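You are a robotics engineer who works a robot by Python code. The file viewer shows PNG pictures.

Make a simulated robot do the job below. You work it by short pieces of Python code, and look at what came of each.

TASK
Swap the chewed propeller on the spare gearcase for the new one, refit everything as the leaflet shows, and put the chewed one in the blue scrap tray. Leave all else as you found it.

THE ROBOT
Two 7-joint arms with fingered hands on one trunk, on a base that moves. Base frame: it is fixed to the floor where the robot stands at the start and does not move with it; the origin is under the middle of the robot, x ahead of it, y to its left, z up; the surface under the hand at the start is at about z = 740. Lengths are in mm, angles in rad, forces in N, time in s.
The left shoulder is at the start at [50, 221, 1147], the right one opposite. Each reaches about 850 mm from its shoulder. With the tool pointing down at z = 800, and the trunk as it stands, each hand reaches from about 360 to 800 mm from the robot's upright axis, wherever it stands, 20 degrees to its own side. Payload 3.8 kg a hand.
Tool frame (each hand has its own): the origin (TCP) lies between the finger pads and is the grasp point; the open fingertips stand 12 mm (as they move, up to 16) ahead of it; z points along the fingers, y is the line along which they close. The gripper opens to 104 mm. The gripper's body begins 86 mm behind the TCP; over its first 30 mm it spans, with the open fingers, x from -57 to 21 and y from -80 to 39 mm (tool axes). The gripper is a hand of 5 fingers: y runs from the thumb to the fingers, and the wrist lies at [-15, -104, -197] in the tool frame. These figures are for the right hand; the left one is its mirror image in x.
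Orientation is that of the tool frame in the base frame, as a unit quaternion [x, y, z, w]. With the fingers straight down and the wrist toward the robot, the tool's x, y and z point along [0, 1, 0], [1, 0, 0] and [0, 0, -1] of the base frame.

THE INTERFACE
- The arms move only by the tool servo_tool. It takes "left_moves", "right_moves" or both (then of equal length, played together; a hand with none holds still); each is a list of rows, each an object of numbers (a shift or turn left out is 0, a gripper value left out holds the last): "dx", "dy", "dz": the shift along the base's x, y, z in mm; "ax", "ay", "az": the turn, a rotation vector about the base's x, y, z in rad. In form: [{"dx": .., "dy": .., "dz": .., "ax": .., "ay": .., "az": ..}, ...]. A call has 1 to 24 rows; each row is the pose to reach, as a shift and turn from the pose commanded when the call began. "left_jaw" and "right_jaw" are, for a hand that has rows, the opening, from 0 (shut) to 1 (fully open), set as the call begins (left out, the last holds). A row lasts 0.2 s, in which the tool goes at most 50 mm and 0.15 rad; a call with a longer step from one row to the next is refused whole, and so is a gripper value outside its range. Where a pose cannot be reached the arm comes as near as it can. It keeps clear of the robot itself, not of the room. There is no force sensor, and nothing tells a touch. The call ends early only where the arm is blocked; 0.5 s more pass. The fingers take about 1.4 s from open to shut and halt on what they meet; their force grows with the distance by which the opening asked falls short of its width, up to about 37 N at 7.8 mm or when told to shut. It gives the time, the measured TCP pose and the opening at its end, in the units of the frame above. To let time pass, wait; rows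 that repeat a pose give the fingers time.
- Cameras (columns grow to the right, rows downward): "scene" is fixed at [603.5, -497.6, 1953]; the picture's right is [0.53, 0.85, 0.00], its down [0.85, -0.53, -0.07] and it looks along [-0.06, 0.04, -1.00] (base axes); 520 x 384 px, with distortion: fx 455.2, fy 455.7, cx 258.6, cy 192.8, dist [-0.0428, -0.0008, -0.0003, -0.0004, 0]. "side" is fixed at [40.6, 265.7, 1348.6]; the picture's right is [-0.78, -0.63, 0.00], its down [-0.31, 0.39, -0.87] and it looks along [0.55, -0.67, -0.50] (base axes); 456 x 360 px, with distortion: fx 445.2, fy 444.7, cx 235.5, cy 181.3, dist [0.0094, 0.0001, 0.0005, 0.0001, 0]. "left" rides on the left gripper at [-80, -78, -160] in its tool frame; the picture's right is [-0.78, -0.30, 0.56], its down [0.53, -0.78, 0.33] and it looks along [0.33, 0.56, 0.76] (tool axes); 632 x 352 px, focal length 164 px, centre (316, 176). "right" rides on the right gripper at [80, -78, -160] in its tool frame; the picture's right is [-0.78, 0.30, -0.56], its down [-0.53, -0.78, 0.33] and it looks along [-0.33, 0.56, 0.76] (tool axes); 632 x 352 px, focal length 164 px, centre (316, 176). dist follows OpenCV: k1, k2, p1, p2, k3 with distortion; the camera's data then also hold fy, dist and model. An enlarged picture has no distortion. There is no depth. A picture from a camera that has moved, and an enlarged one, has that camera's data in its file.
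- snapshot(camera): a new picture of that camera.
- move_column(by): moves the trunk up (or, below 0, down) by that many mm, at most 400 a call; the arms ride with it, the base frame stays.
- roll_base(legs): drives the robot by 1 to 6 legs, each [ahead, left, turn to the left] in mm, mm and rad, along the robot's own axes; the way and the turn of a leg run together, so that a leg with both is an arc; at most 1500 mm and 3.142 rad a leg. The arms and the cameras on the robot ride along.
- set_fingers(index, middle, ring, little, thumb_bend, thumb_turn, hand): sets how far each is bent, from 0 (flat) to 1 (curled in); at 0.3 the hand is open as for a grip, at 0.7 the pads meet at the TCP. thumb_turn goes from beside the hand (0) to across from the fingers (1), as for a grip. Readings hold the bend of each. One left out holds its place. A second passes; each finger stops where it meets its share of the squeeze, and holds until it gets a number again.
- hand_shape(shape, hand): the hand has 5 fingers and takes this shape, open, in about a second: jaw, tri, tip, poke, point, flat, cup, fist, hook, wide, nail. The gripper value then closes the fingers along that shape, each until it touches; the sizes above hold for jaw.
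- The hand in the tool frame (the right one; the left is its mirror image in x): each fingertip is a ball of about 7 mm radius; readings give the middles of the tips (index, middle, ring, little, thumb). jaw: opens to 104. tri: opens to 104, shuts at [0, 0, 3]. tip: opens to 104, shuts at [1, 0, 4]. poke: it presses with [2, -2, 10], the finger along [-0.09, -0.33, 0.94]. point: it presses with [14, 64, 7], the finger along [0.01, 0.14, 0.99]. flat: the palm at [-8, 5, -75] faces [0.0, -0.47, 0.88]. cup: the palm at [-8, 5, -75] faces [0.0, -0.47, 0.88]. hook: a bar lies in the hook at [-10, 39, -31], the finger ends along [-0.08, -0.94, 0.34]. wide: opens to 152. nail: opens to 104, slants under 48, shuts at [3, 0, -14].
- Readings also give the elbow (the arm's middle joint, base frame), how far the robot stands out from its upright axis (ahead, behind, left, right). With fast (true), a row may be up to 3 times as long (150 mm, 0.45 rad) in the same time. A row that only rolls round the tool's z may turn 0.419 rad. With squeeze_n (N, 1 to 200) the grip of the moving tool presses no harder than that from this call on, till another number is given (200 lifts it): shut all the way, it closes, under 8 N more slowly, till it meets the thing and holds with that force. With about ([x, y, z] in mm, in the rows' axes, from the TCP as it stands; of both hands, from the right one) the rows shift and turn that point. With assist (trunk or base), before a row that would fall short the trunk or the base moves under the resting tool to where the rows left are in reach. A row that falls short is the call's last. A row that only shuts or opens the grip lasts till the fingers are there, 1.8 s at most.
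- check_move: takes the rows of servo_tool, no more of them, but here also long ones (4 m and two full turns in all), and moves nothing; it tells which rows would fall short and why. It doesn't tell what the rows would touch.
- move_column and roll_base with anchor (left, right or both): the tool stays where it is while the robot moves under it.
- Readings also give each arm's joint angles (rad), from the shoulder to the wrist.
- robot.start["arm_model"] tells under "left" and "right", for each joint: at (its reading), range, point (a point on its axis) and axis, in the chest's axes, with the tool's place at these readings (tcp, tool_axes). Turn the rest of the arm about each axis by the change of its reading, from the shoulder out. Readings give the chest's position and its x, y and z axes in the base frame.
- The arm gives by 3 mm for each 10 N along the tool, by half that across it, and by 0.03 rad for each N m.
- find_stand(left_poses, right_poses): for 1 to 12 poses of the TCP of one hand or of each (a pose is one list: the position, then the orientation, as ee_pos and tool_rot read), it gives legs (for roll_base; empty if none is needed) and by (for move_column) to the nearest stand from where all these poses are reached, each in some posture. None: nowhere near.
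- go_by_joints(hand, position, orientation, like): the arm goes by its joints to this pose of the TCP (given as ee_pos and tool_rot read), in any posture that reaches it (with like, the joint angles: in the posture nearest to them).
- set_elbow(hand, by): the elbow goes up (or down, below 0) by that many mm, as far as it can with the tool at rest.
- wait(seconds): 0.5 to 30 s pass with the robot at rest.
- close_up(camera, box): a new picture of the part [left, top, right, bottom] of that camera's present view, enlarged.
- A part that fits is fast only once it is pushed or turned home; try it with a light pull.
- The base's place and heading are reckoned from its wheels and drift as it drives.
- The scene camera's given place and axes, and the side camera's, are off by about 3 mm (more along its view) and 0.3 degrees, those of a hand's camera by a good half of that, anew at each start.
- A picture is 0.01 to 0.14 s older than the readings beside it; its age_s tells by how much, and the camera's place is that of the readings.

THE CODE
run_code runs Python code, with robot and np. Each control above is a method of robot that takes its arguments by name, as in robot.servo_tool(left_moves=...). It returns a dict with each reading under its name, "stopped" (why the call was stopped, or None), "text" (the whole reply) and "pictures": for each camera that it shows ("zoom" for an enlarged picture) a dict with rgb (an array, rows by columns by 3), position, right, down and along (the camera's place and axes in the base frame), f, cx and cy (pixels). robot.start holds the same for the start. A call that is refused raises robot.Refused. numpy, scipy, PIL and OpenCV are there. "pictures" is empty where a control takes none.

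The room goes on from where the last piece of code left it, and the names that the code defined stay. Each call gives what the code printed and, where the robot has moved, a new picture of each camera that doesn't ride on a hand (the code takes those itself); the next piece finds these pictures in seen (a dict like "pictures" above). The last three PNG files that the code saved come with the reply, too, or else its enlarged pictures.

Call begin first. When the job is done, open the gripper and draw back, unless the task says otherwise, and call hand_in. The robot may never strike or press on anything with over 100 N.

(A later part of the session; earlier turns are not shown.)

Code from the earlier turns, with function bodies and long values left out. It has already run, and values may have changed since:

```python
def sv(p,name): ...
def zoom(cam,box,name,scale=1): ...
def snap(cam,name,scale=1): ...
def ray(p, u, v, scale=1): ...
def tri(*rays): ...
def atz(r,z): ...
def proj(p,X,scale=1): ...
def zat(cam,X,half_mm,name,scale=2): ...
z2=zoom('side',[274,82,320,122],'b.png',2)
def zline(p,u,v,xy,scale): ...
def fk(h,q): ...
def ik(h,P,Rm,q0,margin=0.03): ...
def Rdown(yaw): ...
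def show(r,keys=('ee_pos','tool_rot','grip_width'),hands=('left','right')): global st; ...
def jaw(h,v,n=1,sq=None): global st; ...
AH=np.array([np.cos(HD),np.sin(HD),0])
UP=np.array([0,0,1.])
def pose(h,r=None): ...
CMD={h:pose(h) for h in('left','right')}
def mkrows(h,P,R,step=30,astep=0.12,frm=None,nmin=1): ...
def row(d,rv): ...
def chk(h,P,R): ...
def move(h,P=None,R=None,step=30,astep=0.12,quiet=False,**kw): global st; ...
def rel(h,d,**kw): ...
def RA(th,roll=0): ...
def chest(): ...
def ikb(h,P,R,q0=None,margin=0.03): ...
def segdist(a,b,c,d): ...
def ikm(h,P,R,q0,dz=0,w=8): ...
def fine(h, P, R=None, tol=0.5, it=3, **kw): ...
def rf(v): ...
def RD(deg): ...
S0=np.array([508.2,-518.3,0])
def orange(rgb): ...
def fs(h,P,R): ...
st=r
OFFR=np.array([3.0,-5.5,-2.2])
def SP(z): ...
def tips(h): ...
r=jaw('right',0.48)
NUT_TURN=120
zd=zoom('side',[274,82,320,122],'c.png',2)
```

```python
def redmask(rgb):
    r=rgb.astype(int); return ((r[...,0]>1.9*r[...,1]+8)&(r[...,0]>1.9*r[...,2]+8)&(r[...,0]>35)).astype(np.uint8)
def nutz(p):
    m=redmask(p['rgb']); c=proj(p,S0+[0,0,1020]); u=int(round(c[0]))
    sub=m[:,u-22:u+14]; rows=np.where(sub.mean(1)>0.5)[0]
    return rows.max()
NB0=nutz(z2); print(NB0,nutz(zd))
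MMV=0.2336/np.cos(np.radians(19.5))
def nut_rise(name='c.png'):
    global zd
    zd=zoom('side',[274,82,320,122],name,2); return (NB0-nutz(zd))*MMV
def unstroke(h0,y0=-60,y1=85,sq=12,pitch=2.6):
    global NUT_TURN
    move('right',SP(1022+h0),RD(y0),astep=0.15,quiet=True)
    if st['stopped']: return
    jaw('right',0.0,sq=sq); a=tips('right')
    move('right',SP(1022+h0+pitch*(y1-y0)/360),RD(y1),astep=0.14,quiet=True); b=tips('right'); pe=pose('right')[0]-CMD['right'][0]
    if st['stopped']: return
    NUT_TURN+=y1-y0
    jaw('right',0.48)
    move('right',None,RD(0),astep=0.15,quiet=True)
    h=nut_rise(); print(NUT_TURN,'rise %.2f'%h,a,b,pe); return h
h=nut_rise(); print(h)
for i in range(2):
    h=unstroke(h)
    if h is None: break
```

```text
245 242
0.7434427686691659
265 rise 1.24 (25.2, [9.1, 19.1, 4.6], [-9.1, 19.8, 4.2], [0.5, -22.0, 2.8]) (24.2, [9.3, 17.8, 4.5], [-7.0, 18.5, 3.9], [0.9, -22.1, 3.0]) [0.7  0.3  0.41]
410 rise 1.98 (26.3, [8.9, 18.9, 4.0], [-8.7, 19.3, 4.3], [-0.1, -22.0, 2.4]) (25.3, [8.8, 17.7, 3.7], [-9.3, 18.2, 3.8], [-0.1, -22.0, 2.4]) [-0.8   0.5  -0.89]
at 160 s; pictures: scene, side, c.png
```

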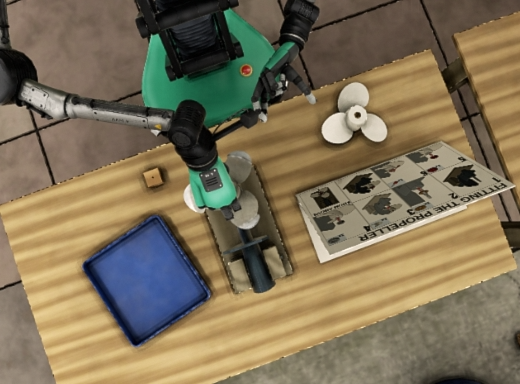

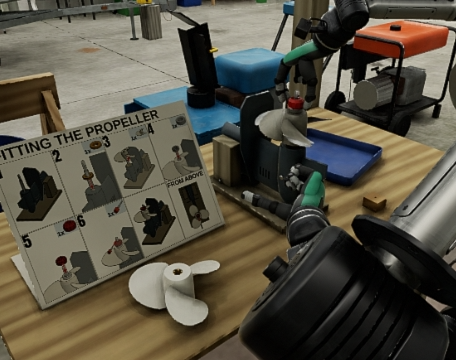

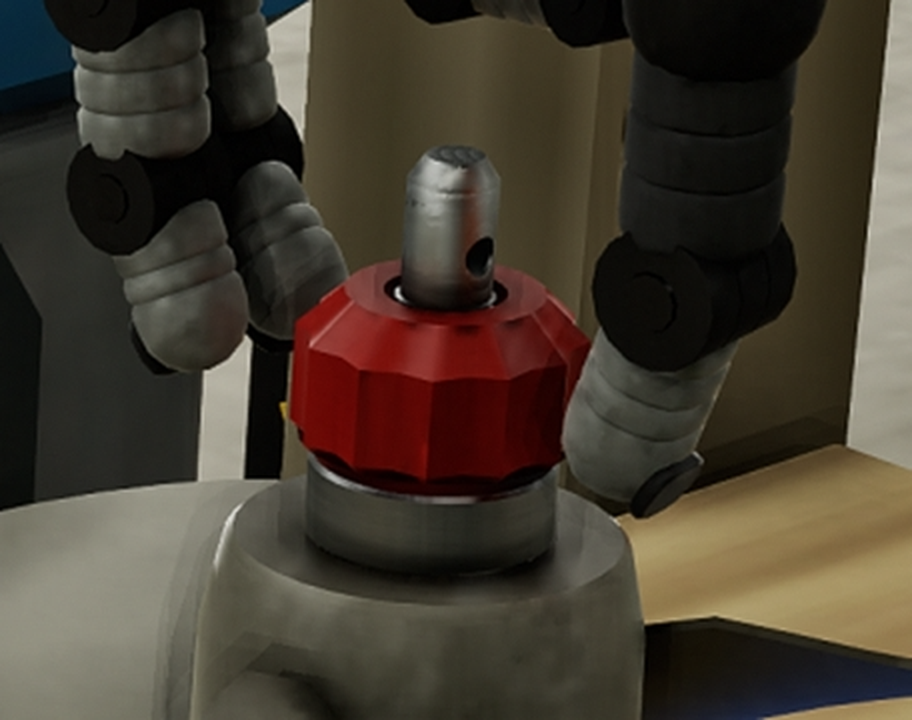

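```python
hs=[h]
for i in range(5):
    h=unstroke(h,pitch=1.75)
    if h is None: break
    hs.append(h)
    if len(hs)>2 and hs[-1]-hs[-3]<0.6: break
```

```text
555 rise 2.48 (25.1, [8.9, 18.6, 4.6], [-8.7, 18.6, 3.8], [1.3, -21.8, 2.8]) (24.8, [9.4, 17.1, 3.9], [-8.2, 17.8, 3.7], [1.2, -23.2, 3.1]) [-0.1   1.    0.81]
700 rise 3.47 (23.8, [9.6, 17.3, 3.6], [-7.6, 19.7, 3.6], [0.8, -21.3, 3.1]) (22.6, [9.7, 15.9, 4.6], [-8.1, 17.2, 4.6], [1.8, -22.2, 2.7]) [-2.6   1.7   0.52]
845 rise 3.72 (23.9, [8.1, 17.3, 4.1], [-10.1, 19.0, 4.3], [-0.5, -22.3, 2.4]) (23.4, [8.4, 16.5, 4.6], [-8.1, 17.6, 4.2], [1.5, -21.9, 3.4]) [-0.2   1.4  -0.87]
990 rise -0.25 (26.6, [9.1, 20.7, 3.0], [-9.0, 19.3, 4.4], [0.0, -21.1, 3.2]) (25.4, [8.8, 18.0, 4.1], [-7.3, 18.8, 4.1], [1.2, -21.0, 2.1]) [-0.7   0.9  -0.12]
at 214 s; pictures: scene, side, c.png
```

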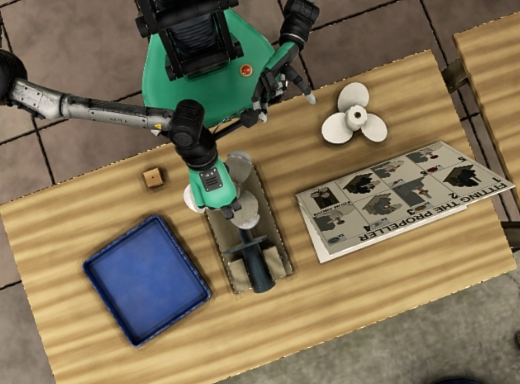

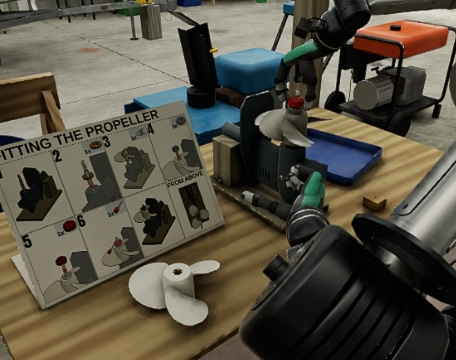

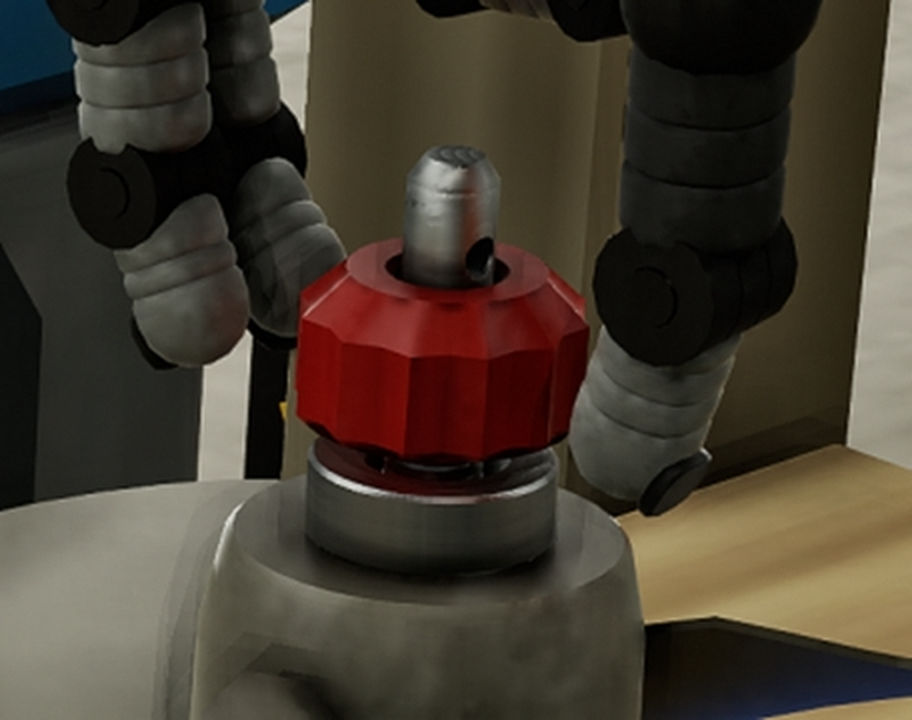

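```python
def nutz(p):
    m=redmask(p['rgb']); sub=m[:,253:262]; rows=np.where(sub.mean(1)>0.8)[0]
    # first run of 8 rows
    for r0 in rows:
        if all((r0+k) in rows for k in range(5)): return r0
NB0=nutz(ref_side0) if 'ref_side0' in globals() else None
def nutz(p):
    m=redmask(p['rgb']); sub=m[:,188:196]; rows=set(np.where(sub.mean(1)>0.8)[0])
    for r0 in sorted(rows):
        if all((r0+k) in rows for k in range(5)): return r0
NB0=nutz(z2); print(NB0,nutz(zd),(NB0-nutz(zd))*MMV)
h=4.8; hs=[h]
for i in range(4):
    hh=unstroke(h,pitch=1.75)
    if hh is None: break
    h=hh if abs(hh-h-0.7)<1.5 else h+0.7
    hs.append(h)
    if len(hs)>2 and hs[-1]-hs[-3]<0.6: break
```

```text
156 146 2.478142562230553
1135 rise 3.22 (24.7, [8.6, 20.1, 3.9], [-8.2, 21.2, 3.6], [-0.3, -20.9, 3.0]) (26.3, [8.0, 18.0, 2.3], [-8.9, 19.4, 4.7], [-0.3, -20.9, 3.0]) [-1.3  0.5  0.1]
1280 rise 3.97 (26.4, [8.5, 19.9, 4.3], [-8.8, 19.2, 4.1], [-0.6, -20.4, 3.3]) (23.1, [8.7, 16.6, 4.1], [-8.4, 18.8, 3.8], [0.8, -20.6, 2.7]) [-2.2  0.4  0.4]
1425 rise 4.46 (24.0, [8.5, 18.9, 3.5], [-8.9, 20.5, 5.5], [0.4, -22.1, 3.2]) (22.5, [9.4, 16.6, 4.0], [-7.9, 18.6, 3.5], [0.2, -20.7, 3.2]) [-2.2  1.3 -0.3]
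1570 rise 4.96 (28.3, [8.1, 21.1, 3.5], [-9.1, 20.1, 4.7], [0.1, -21.1, 3.2]) (27.2, [8.7, 19.5, 4.3], [-8.4, 19.1, 2.5], [-0.2, -21.3, 3.1]) [-0.5  0.9  0.6]
at 268 s; pictures: scene, side, c.png
```

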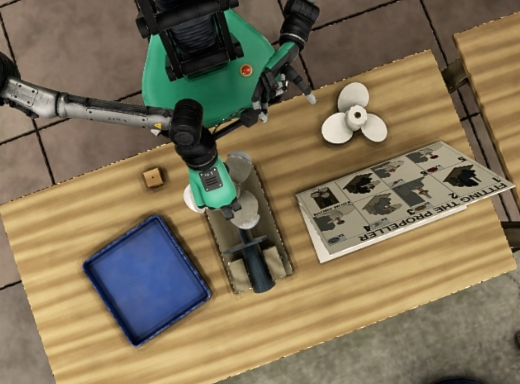

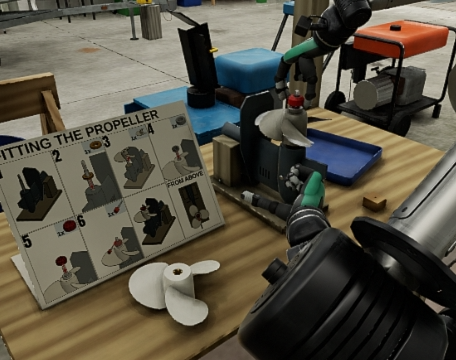

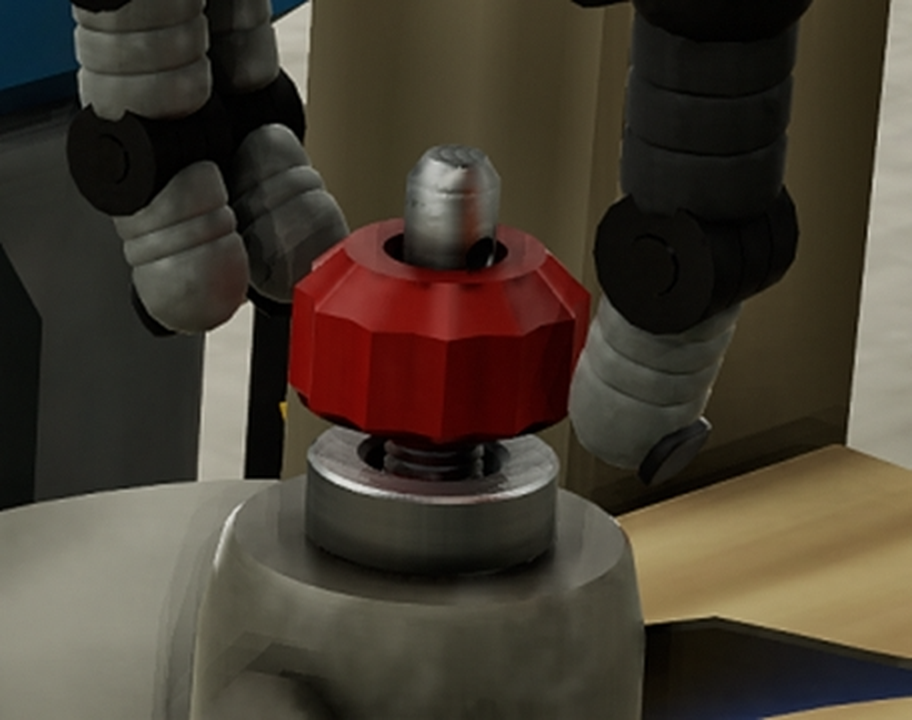

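```python
NB0=156+9
h=nut_rise(); print(h)
move('right',SP(1022+7.2),RD(0),quiet=True)
jaw('right',0.0,sq=10); print(tips('right')); h1=nut_rise('a.png')
rel('right',4*UP,step=1); h2=nut_rise('b.png'); print(h1,h2,tips('right'))
```

```text
7.186613430468604
(26.0, [9.1, 19.2, 3.8], [-8.5, 19.4, 4.0], [-0.6, -20.8, 2.1])
right t=274.7 pos [ 511.2 -524.6 1029.8] err [ 0.  -0.8 -1.2] roterr [-0.14  0.18 -0.14] w 25.9
7.186613430468604 11.895084298706655 (25.9, [9.1, 19.2, 3.8], [-8.5, 19.4, 4.0], [-1.1, -22.6, 2.4])
at 275 s; pictures: scene, side, c.png, a.png, b.png
```

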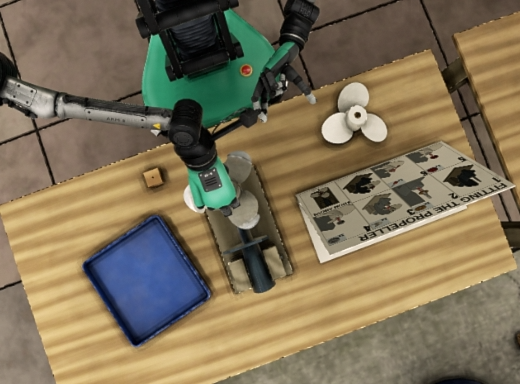

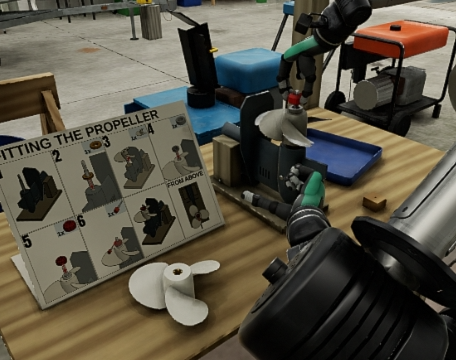

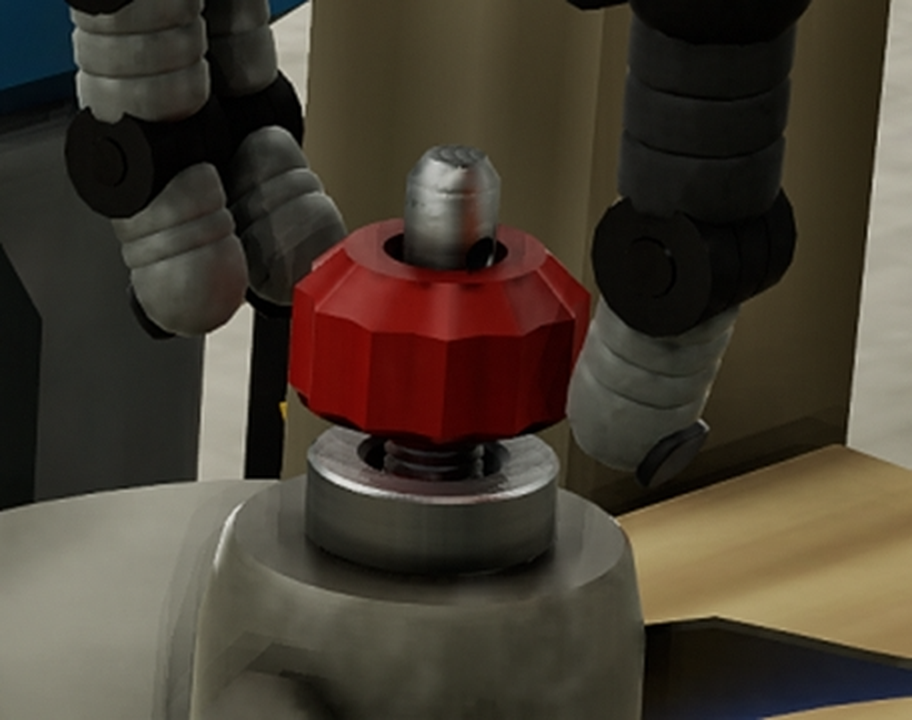

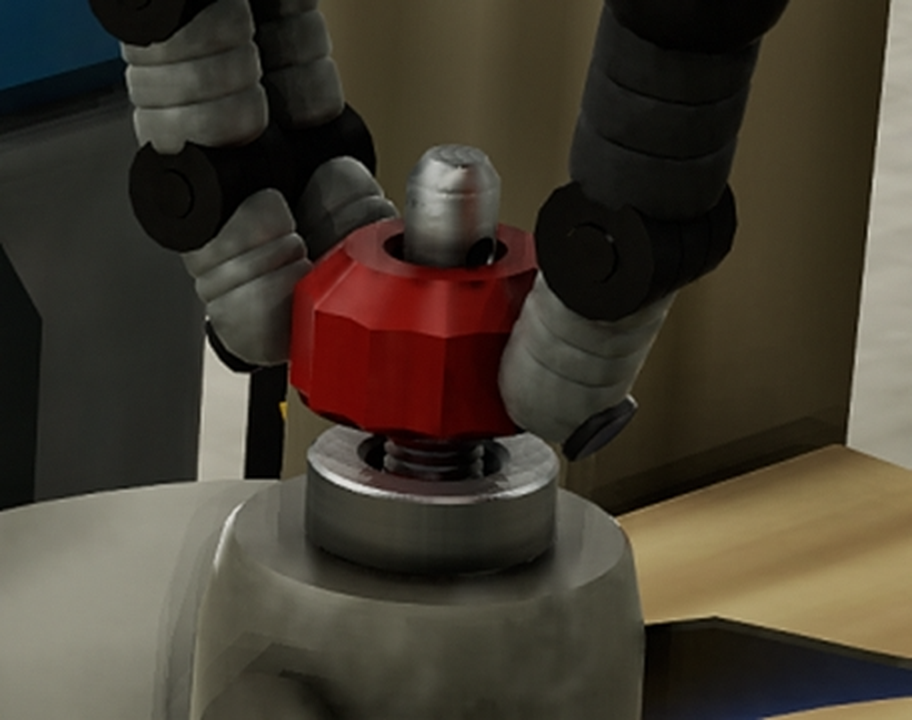

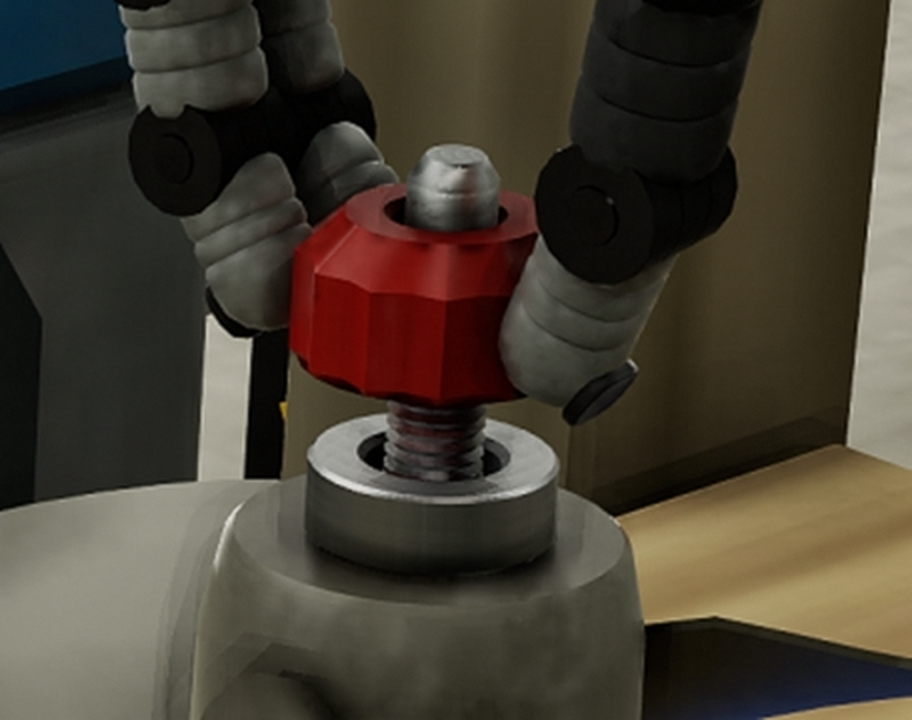

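```python
rel('right',30*UP,step=5,squeeze_n=7); print(tips('right'))
zd=zoom('side',[274,72,320,112],'a.png',2)
rel('right',25*UP,step=12); print(tips('right'))
NUTP=np.array([375,-775,0.])
move('right',np.r_[NUTP[:2]+OFFR[:2],1085],RD(0),step=35); print(tips('right'))
move('right',np.r_[NUTP[:2]+OFFR[:2],790],RD(0),step=35); print(tips('right'))
print(st['right_joint angles'],st['chest position'])
zd=zat('side',NUTP+[0,0,770],60,'c.png')
zr=zat('right',pose('right')[0],45,'b.png')
```

```text
right t=278.6 pos [ 510.9 -525.  1062.1] err [-0.3 -1.2  1.1] roterr [-0.14  0.18 -0.14] w 25.4
(25.4, [9.1, 19.2, 3.8], [-9.0, 18.3, 4.0], [-0.3, -22.8, 2.3])
right t=280.2 pos [ 511.7 -524.2 1085.2] err [ 0.5 -0.4 -0.8] roterr [-0.22  0.27 -0.14] w 25.0
(25.0, [9.1, 19.2, 3.8], [-8.9, 19.3, 3.2], [-0.3, -22.8, 2.3])
right t=282.6 pos [ 378.2 -779.2 1084.7] err [ 0.2  1.3 -0.3] roterr [-0.07  0.09  0.02] w 24.8
(24.8, [9.1, 19.2, 3.8], [-9.7, 18.6, 4.1], [0.2, -22.6, 2.8])
right t=285.0 pos [ 378.9 -781.5  789.1] err [ 0.9 -1.  -0.9] roterr [-0.05  0.25  0.02] w 24.7
(24.7, [9.1, 19.2, 3.8], [-9.7, 18.6, 4.1], [0.2, -22.6, 2.8])
[1.004, 1.014, -1.778, 1.463, 0.393, -0.452, 1.323] [-45.6, -354.7, 1313.7]
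at 286 s; pictures: scene, side, a.png, c.png, b.png
```

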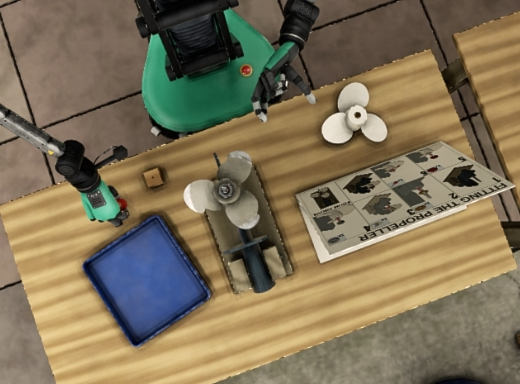

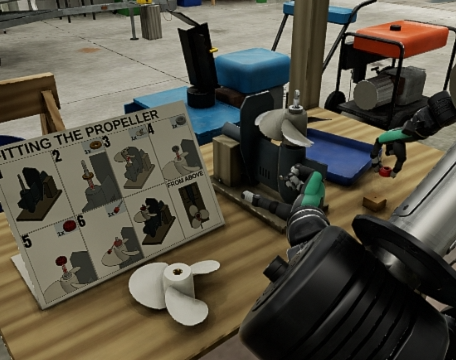

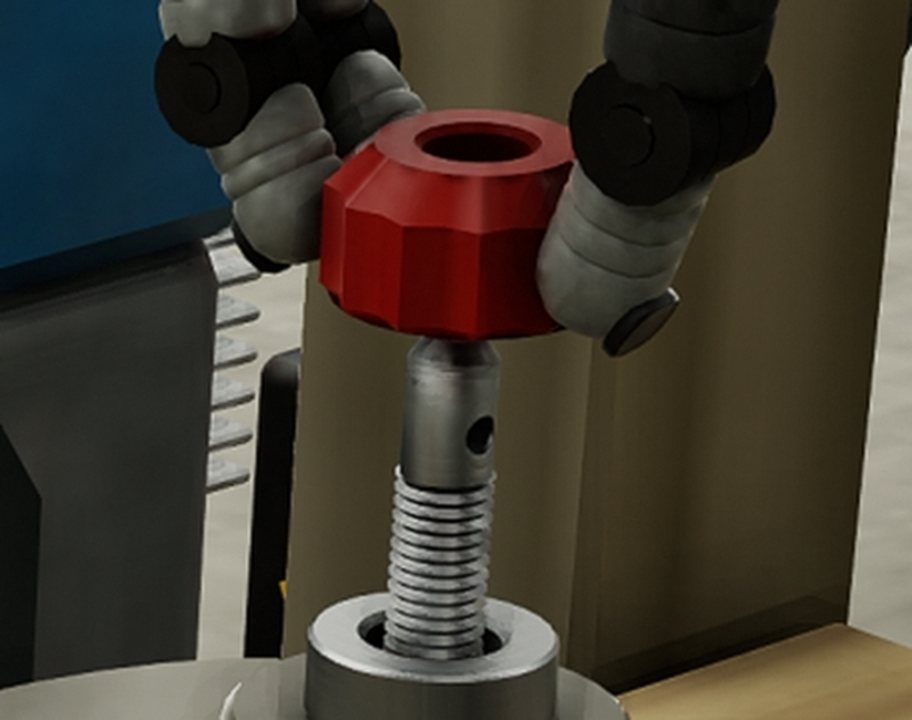

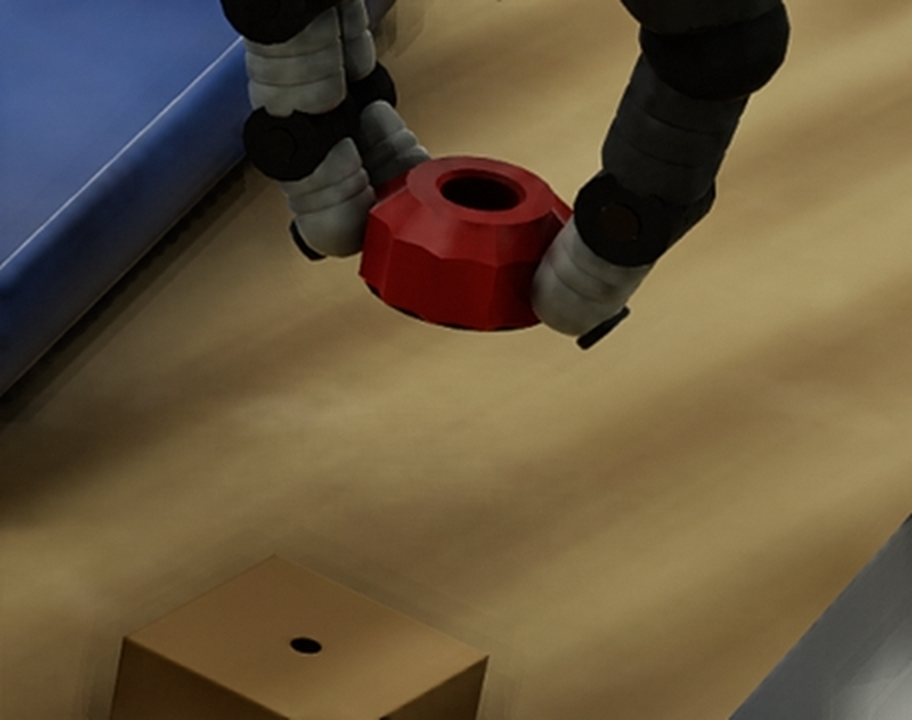

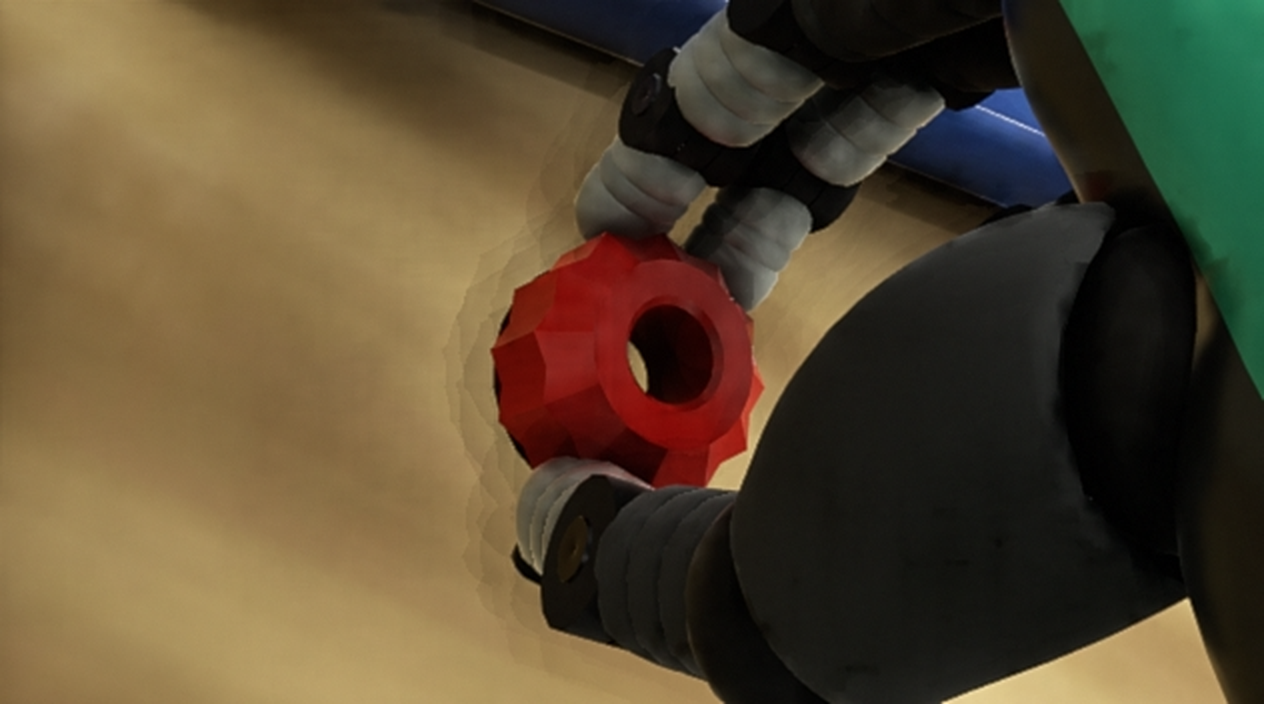

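```python
p,Rm=pose('right')
print('nut top (cam)',zline(zd,478,190,p[:2]-OFFR[:2]-1.5*AH[:2],2),p)
for z in (770,762,758,756):
    move('right',np.r_[NUTP[:2]+OFFR[:2],z],RD(0),step=5); print(tips('right'))
zd=zat('side',NUTP+[0,0,760],40,'c.png')
zr=zat('right',pose('right')[0],45,'b.png')
```

```text
nut top (cam) [ 377.5  -774.69  801.33] [ 378.9 -781.5  789.1]
right t=289.0 pos [ 376.9 -780.8  771.4] err [-1.1 -0.3  1.4] roterr [-0.07  0.09  0.02] w 26.0
(26.0, [9.1, 19.2, 3.8], [-9.7, 18.6, 4.1], [0.1, -22.4, 3.2])
right t=289.8 pos [ 377.3 -780.7  762.3] err [-0.7 -0.2  0.3] roterr [-0.22  0.27  0.02] w 25.1
(25.1, [9.1, 19.2, 3.8], [-9.7, 18.6, 4.1], [0.4, -22.2, 2.6])
right t=290.5 pos [ 377.1 -779.8  759.5] err [-0.9  0.7  1.5] roterr [-0.14  0.18 -0.14] w 25.1
(25.1, [9.1, 19.2, 3.8], [-9.7, 18.6, 4.1], [0.4, -22.2, 2.6])
right t=291.0 pos [ 377.9 -780.   756.1] err [-0.1  0.5  0.1] roterr [-0.07  0.09 -0.14] w 25.1
(25.1, [9.1, 19.2, 3.8], [-9.7, 18.6, 4.1], [0.4, -22.2, 2.6])
at 292 s; pictures: scene, side, c.png, b.png
```

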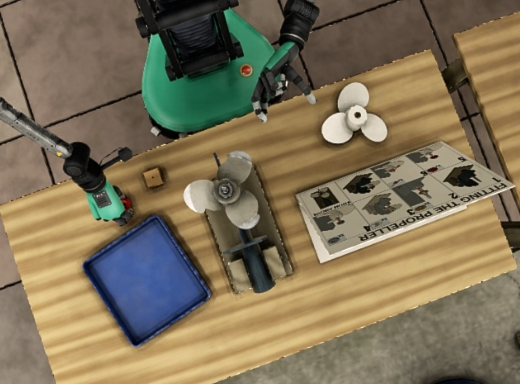

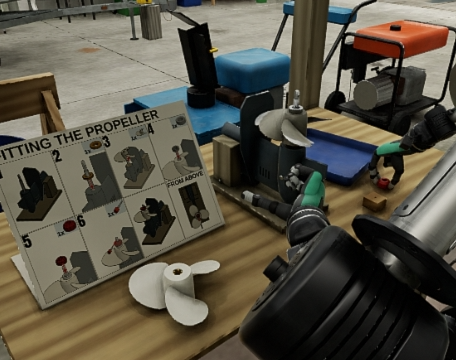

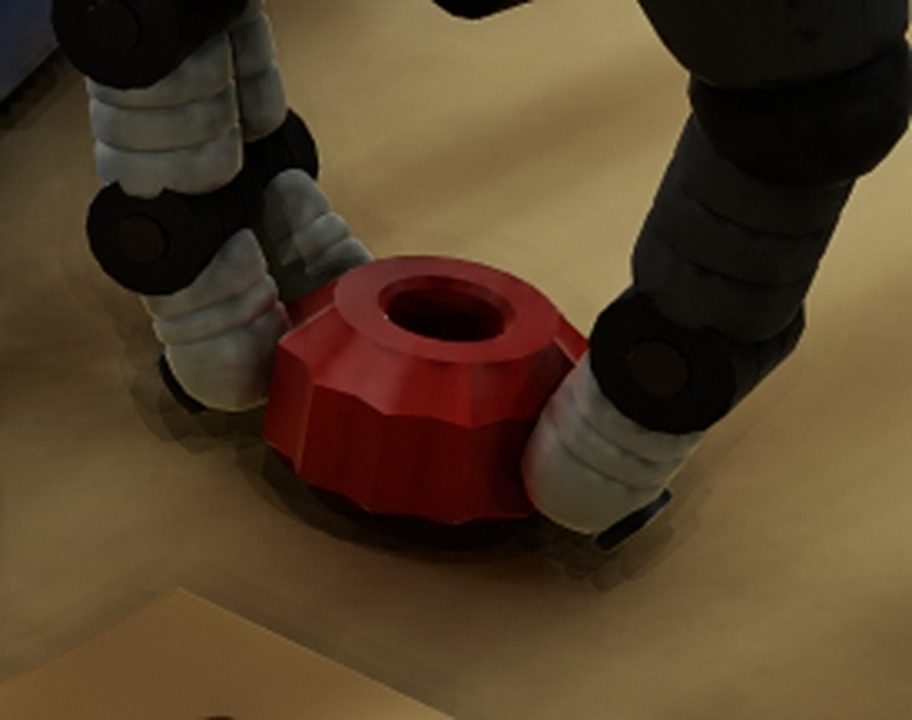

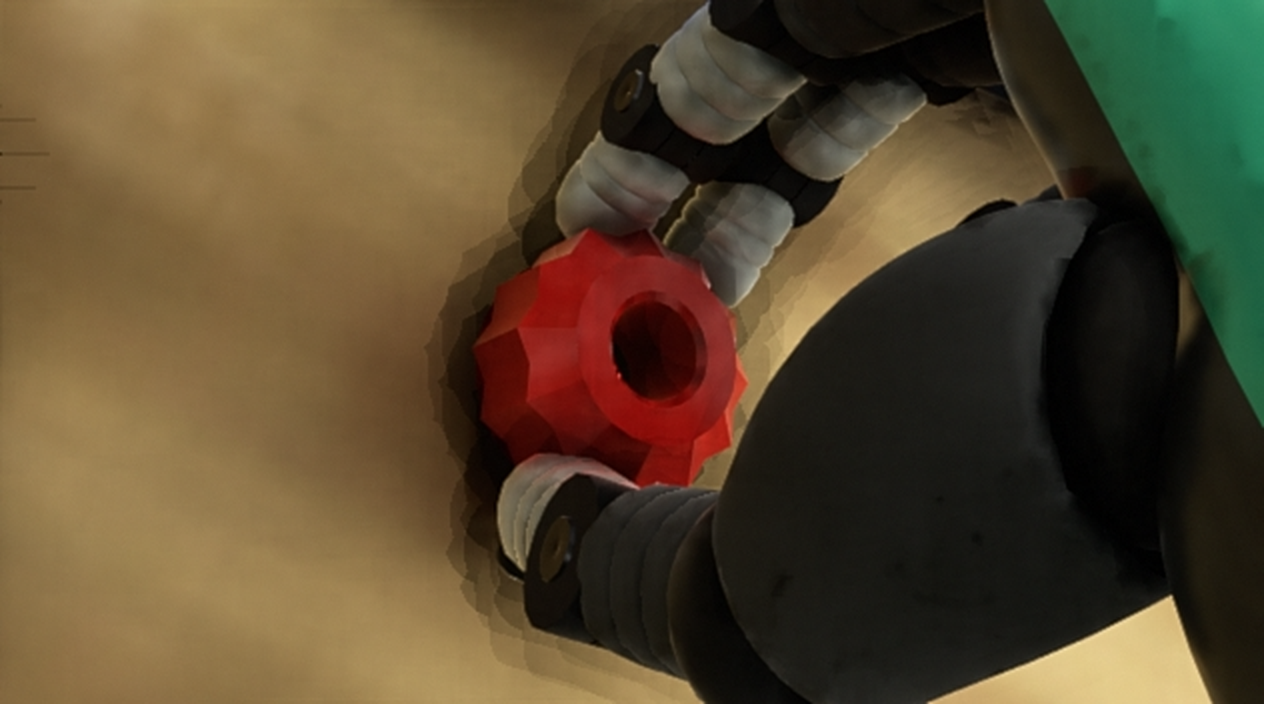

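```python
move('right',np.r_[NUTP[:2]+OFFR[:2],753.5],RD(0),step=1.5); print(tips('right'))
NUT_PLACE=(pose('right')[0].copy(),CMD['right'][0].copy())
jaw('right',0.48); print(tips('right'),st['right_ee_pos'])
rel('right',40*UP,step=10)
zd=zat('side',NUTP+[0,0,760],40,'c.png')
move('right',np.r_[NUTP[:2]+OFFR[:2],1100],RD(0),step=45)
zs=zat('scene',NUTP+[0,0,760],40,'b.png')
zs2=zat('scene',S0+[0,0,1010],40,'a.png')
```

```text
right t=294.6 pos [ 377.9 -780.   753.7] err [-0.1  0.5  0.2] roterr [-0.07  0.09 -0.14] w 25.1
(25.1, [9.1, 19.2, 3.8], [-9.7, 18.6, 4.1], [0.4, -22.2, 2.6])
(49.7, [9.2, 32.5, 3.8], [-9.0, 31.5, 4.1], [-0.1, -32.9, 3.2]) [378.0, -780.1, 753.4]
right t=297.9 pos [ 379.  -781.6  793.7] err [ 1.  -1.1  0.2] roterr [-0.14  0.18 -0.14] w 49.7
right t=300.3 pos [ 378.6 -780.7 1101. ] err [ 0.6 -0.2  1. ] roterr [-0.14  0.18 -0.14] w 49.8
at 301 s; pictures: scene, side, c.png, b.png, a.png
```

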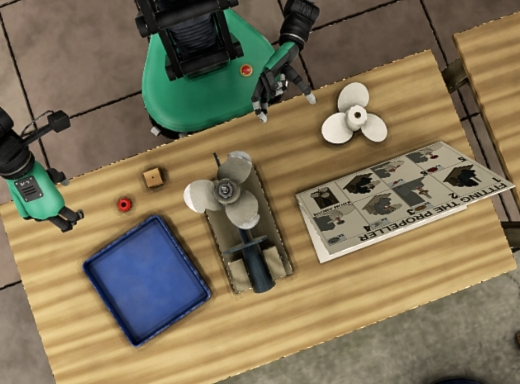

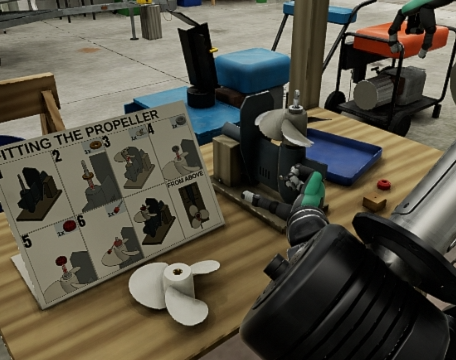

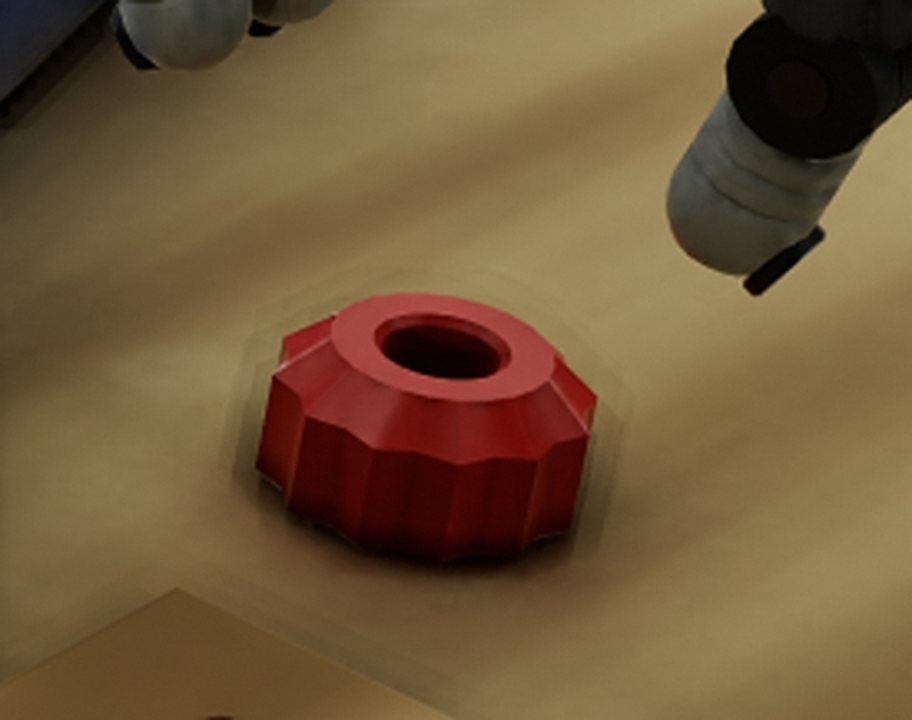

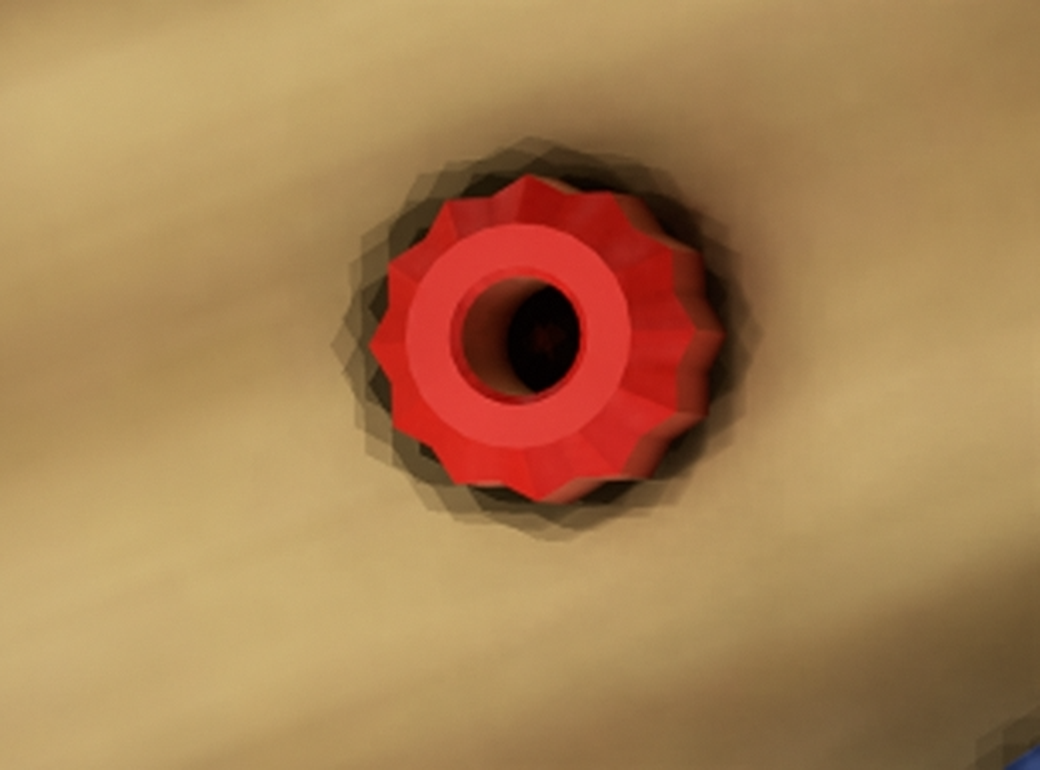

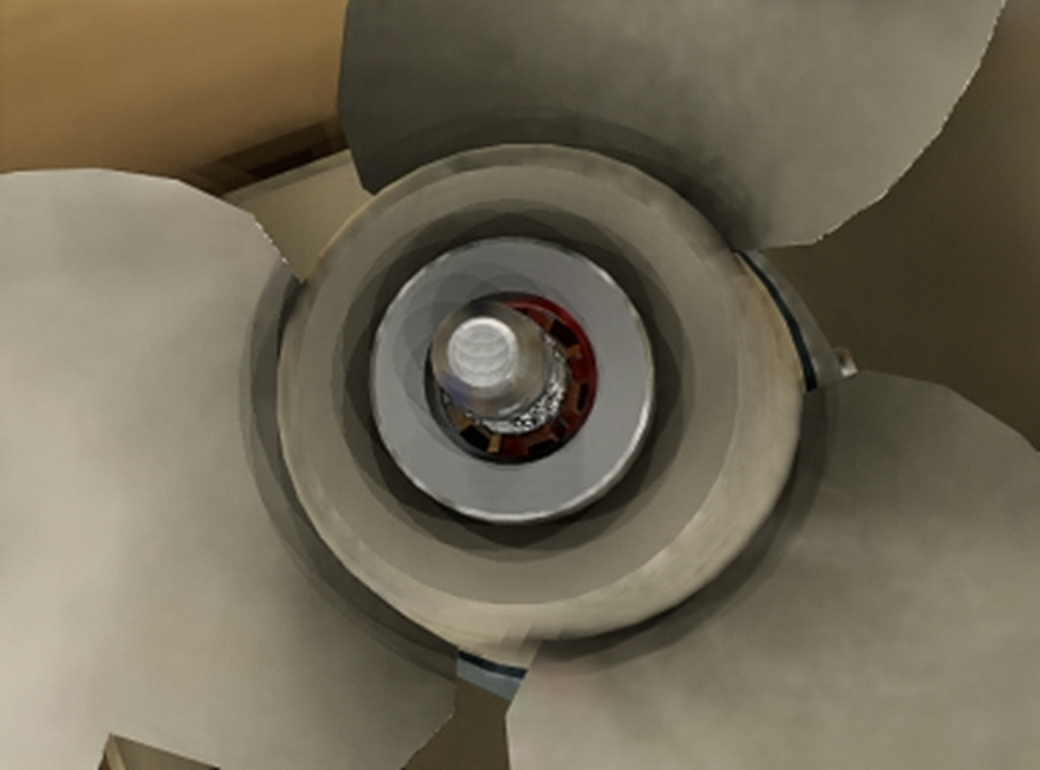

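```python
NUTT,e=tri(ray(zs,518,335,2),ray(zd,442,346,2)); print(NUTT,e)
jaw('right',0.45)
move('right',SP(1100),RD(0),step=45)
move('right',SP(1030),RD(0),step=15)
move('right',SP(1012.5),RD(0),step=5)
zd=zoom('side',[274,87,320,127],'c.png',2)
zr=zat('right',pose('right')[0],45,'b.png')
```

```text
[ 373.14 -770.02  765.32] [1.33, 1.33]
right t=306.0 pos [ 511.2 -525.7 1099. ] err [ 0.  -1.9  1.2] roterr [-0.14  0.18 -0.14] w 47.0
right t=307.5 pos [ 511.5 -522.9 1025.7] err [ 0.3  0.9 -2.1] roterr [-0.14  0.18 -0.14] w 47.0
right t=308.9 pos [ 511.9 -523.3 1009.6] err [ 0.7  0.5 -0.7] roterr [-0.07  0.09 -0.05] w 47.0
at 310 s; pictures: scene, side, c.png, b.png
```

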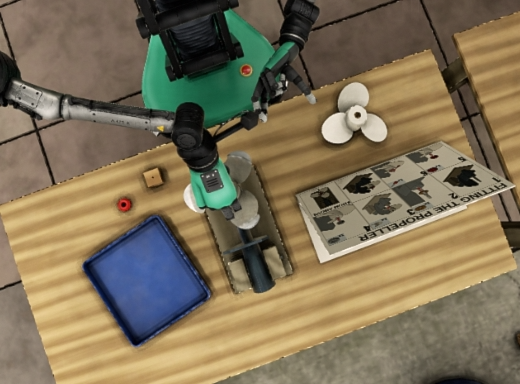

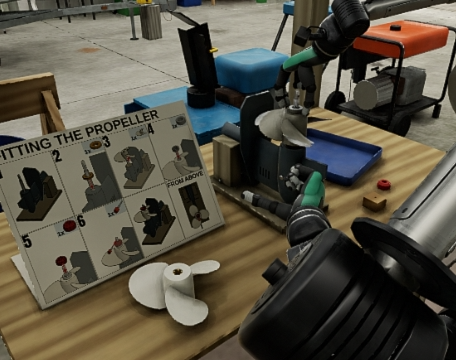

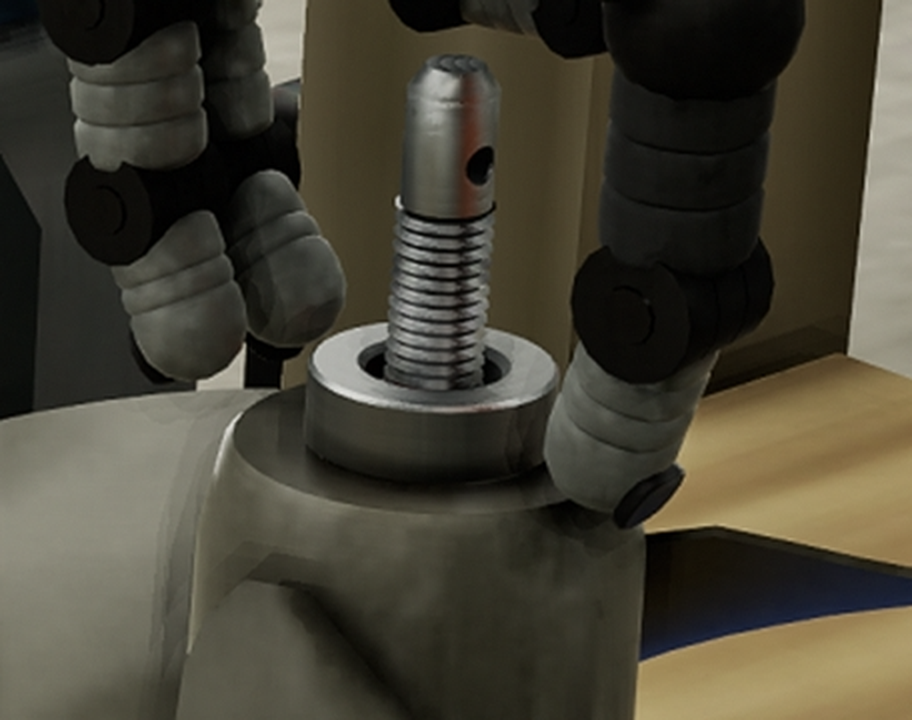

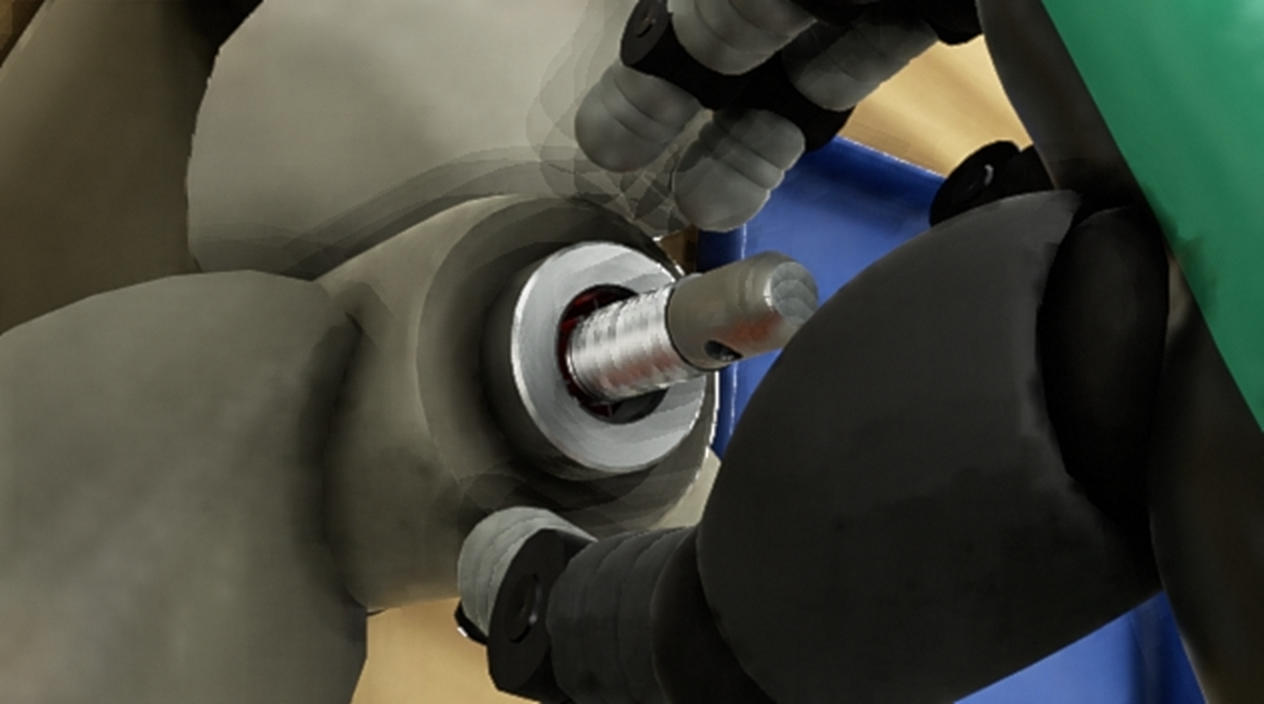

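```python
jaw('right',0.0,sq=6); print(tips('right'),st['right_ee_pos'])
zd=zoom('side',[274,87,320,127],'a.png',2)
SPC_PICK=pose('right')[0]
rel('right',12*UP,step=4); print(tips('right'))
r=robot.wait(seconds=2); st=r; print(tips('right'))
zd=zoom('side',[274,87,320,127],'c.png',2)
zr=zat('right',pose('right')[0],45,'b.png')
```

```text
(22.5, [7.7, 16.9, 3.4], [-8.7, 18.3, 4.4], [-0.5, -21.0, 3.1]) [511.5, -523.0, 1009.8]
right t=314.9 pos [ 511.9 -524.3 1021.3] err [ 0.7 -0.5 -1. ] roterr [-0.14  0.18 -0.14] w 21.3
(21.3, [8.9, 17.6, 4.0], [-8.0, 19.0, 4.1], [-0.5, -21.0, 3.1])
(21.3, [8.9, 17.6, 4.0], [-8.0, 19.0, 4.1], [-0.5, -21.0, 3.1])
at 318 s; pictures: scene, side, a.png, c.png, b.png
```

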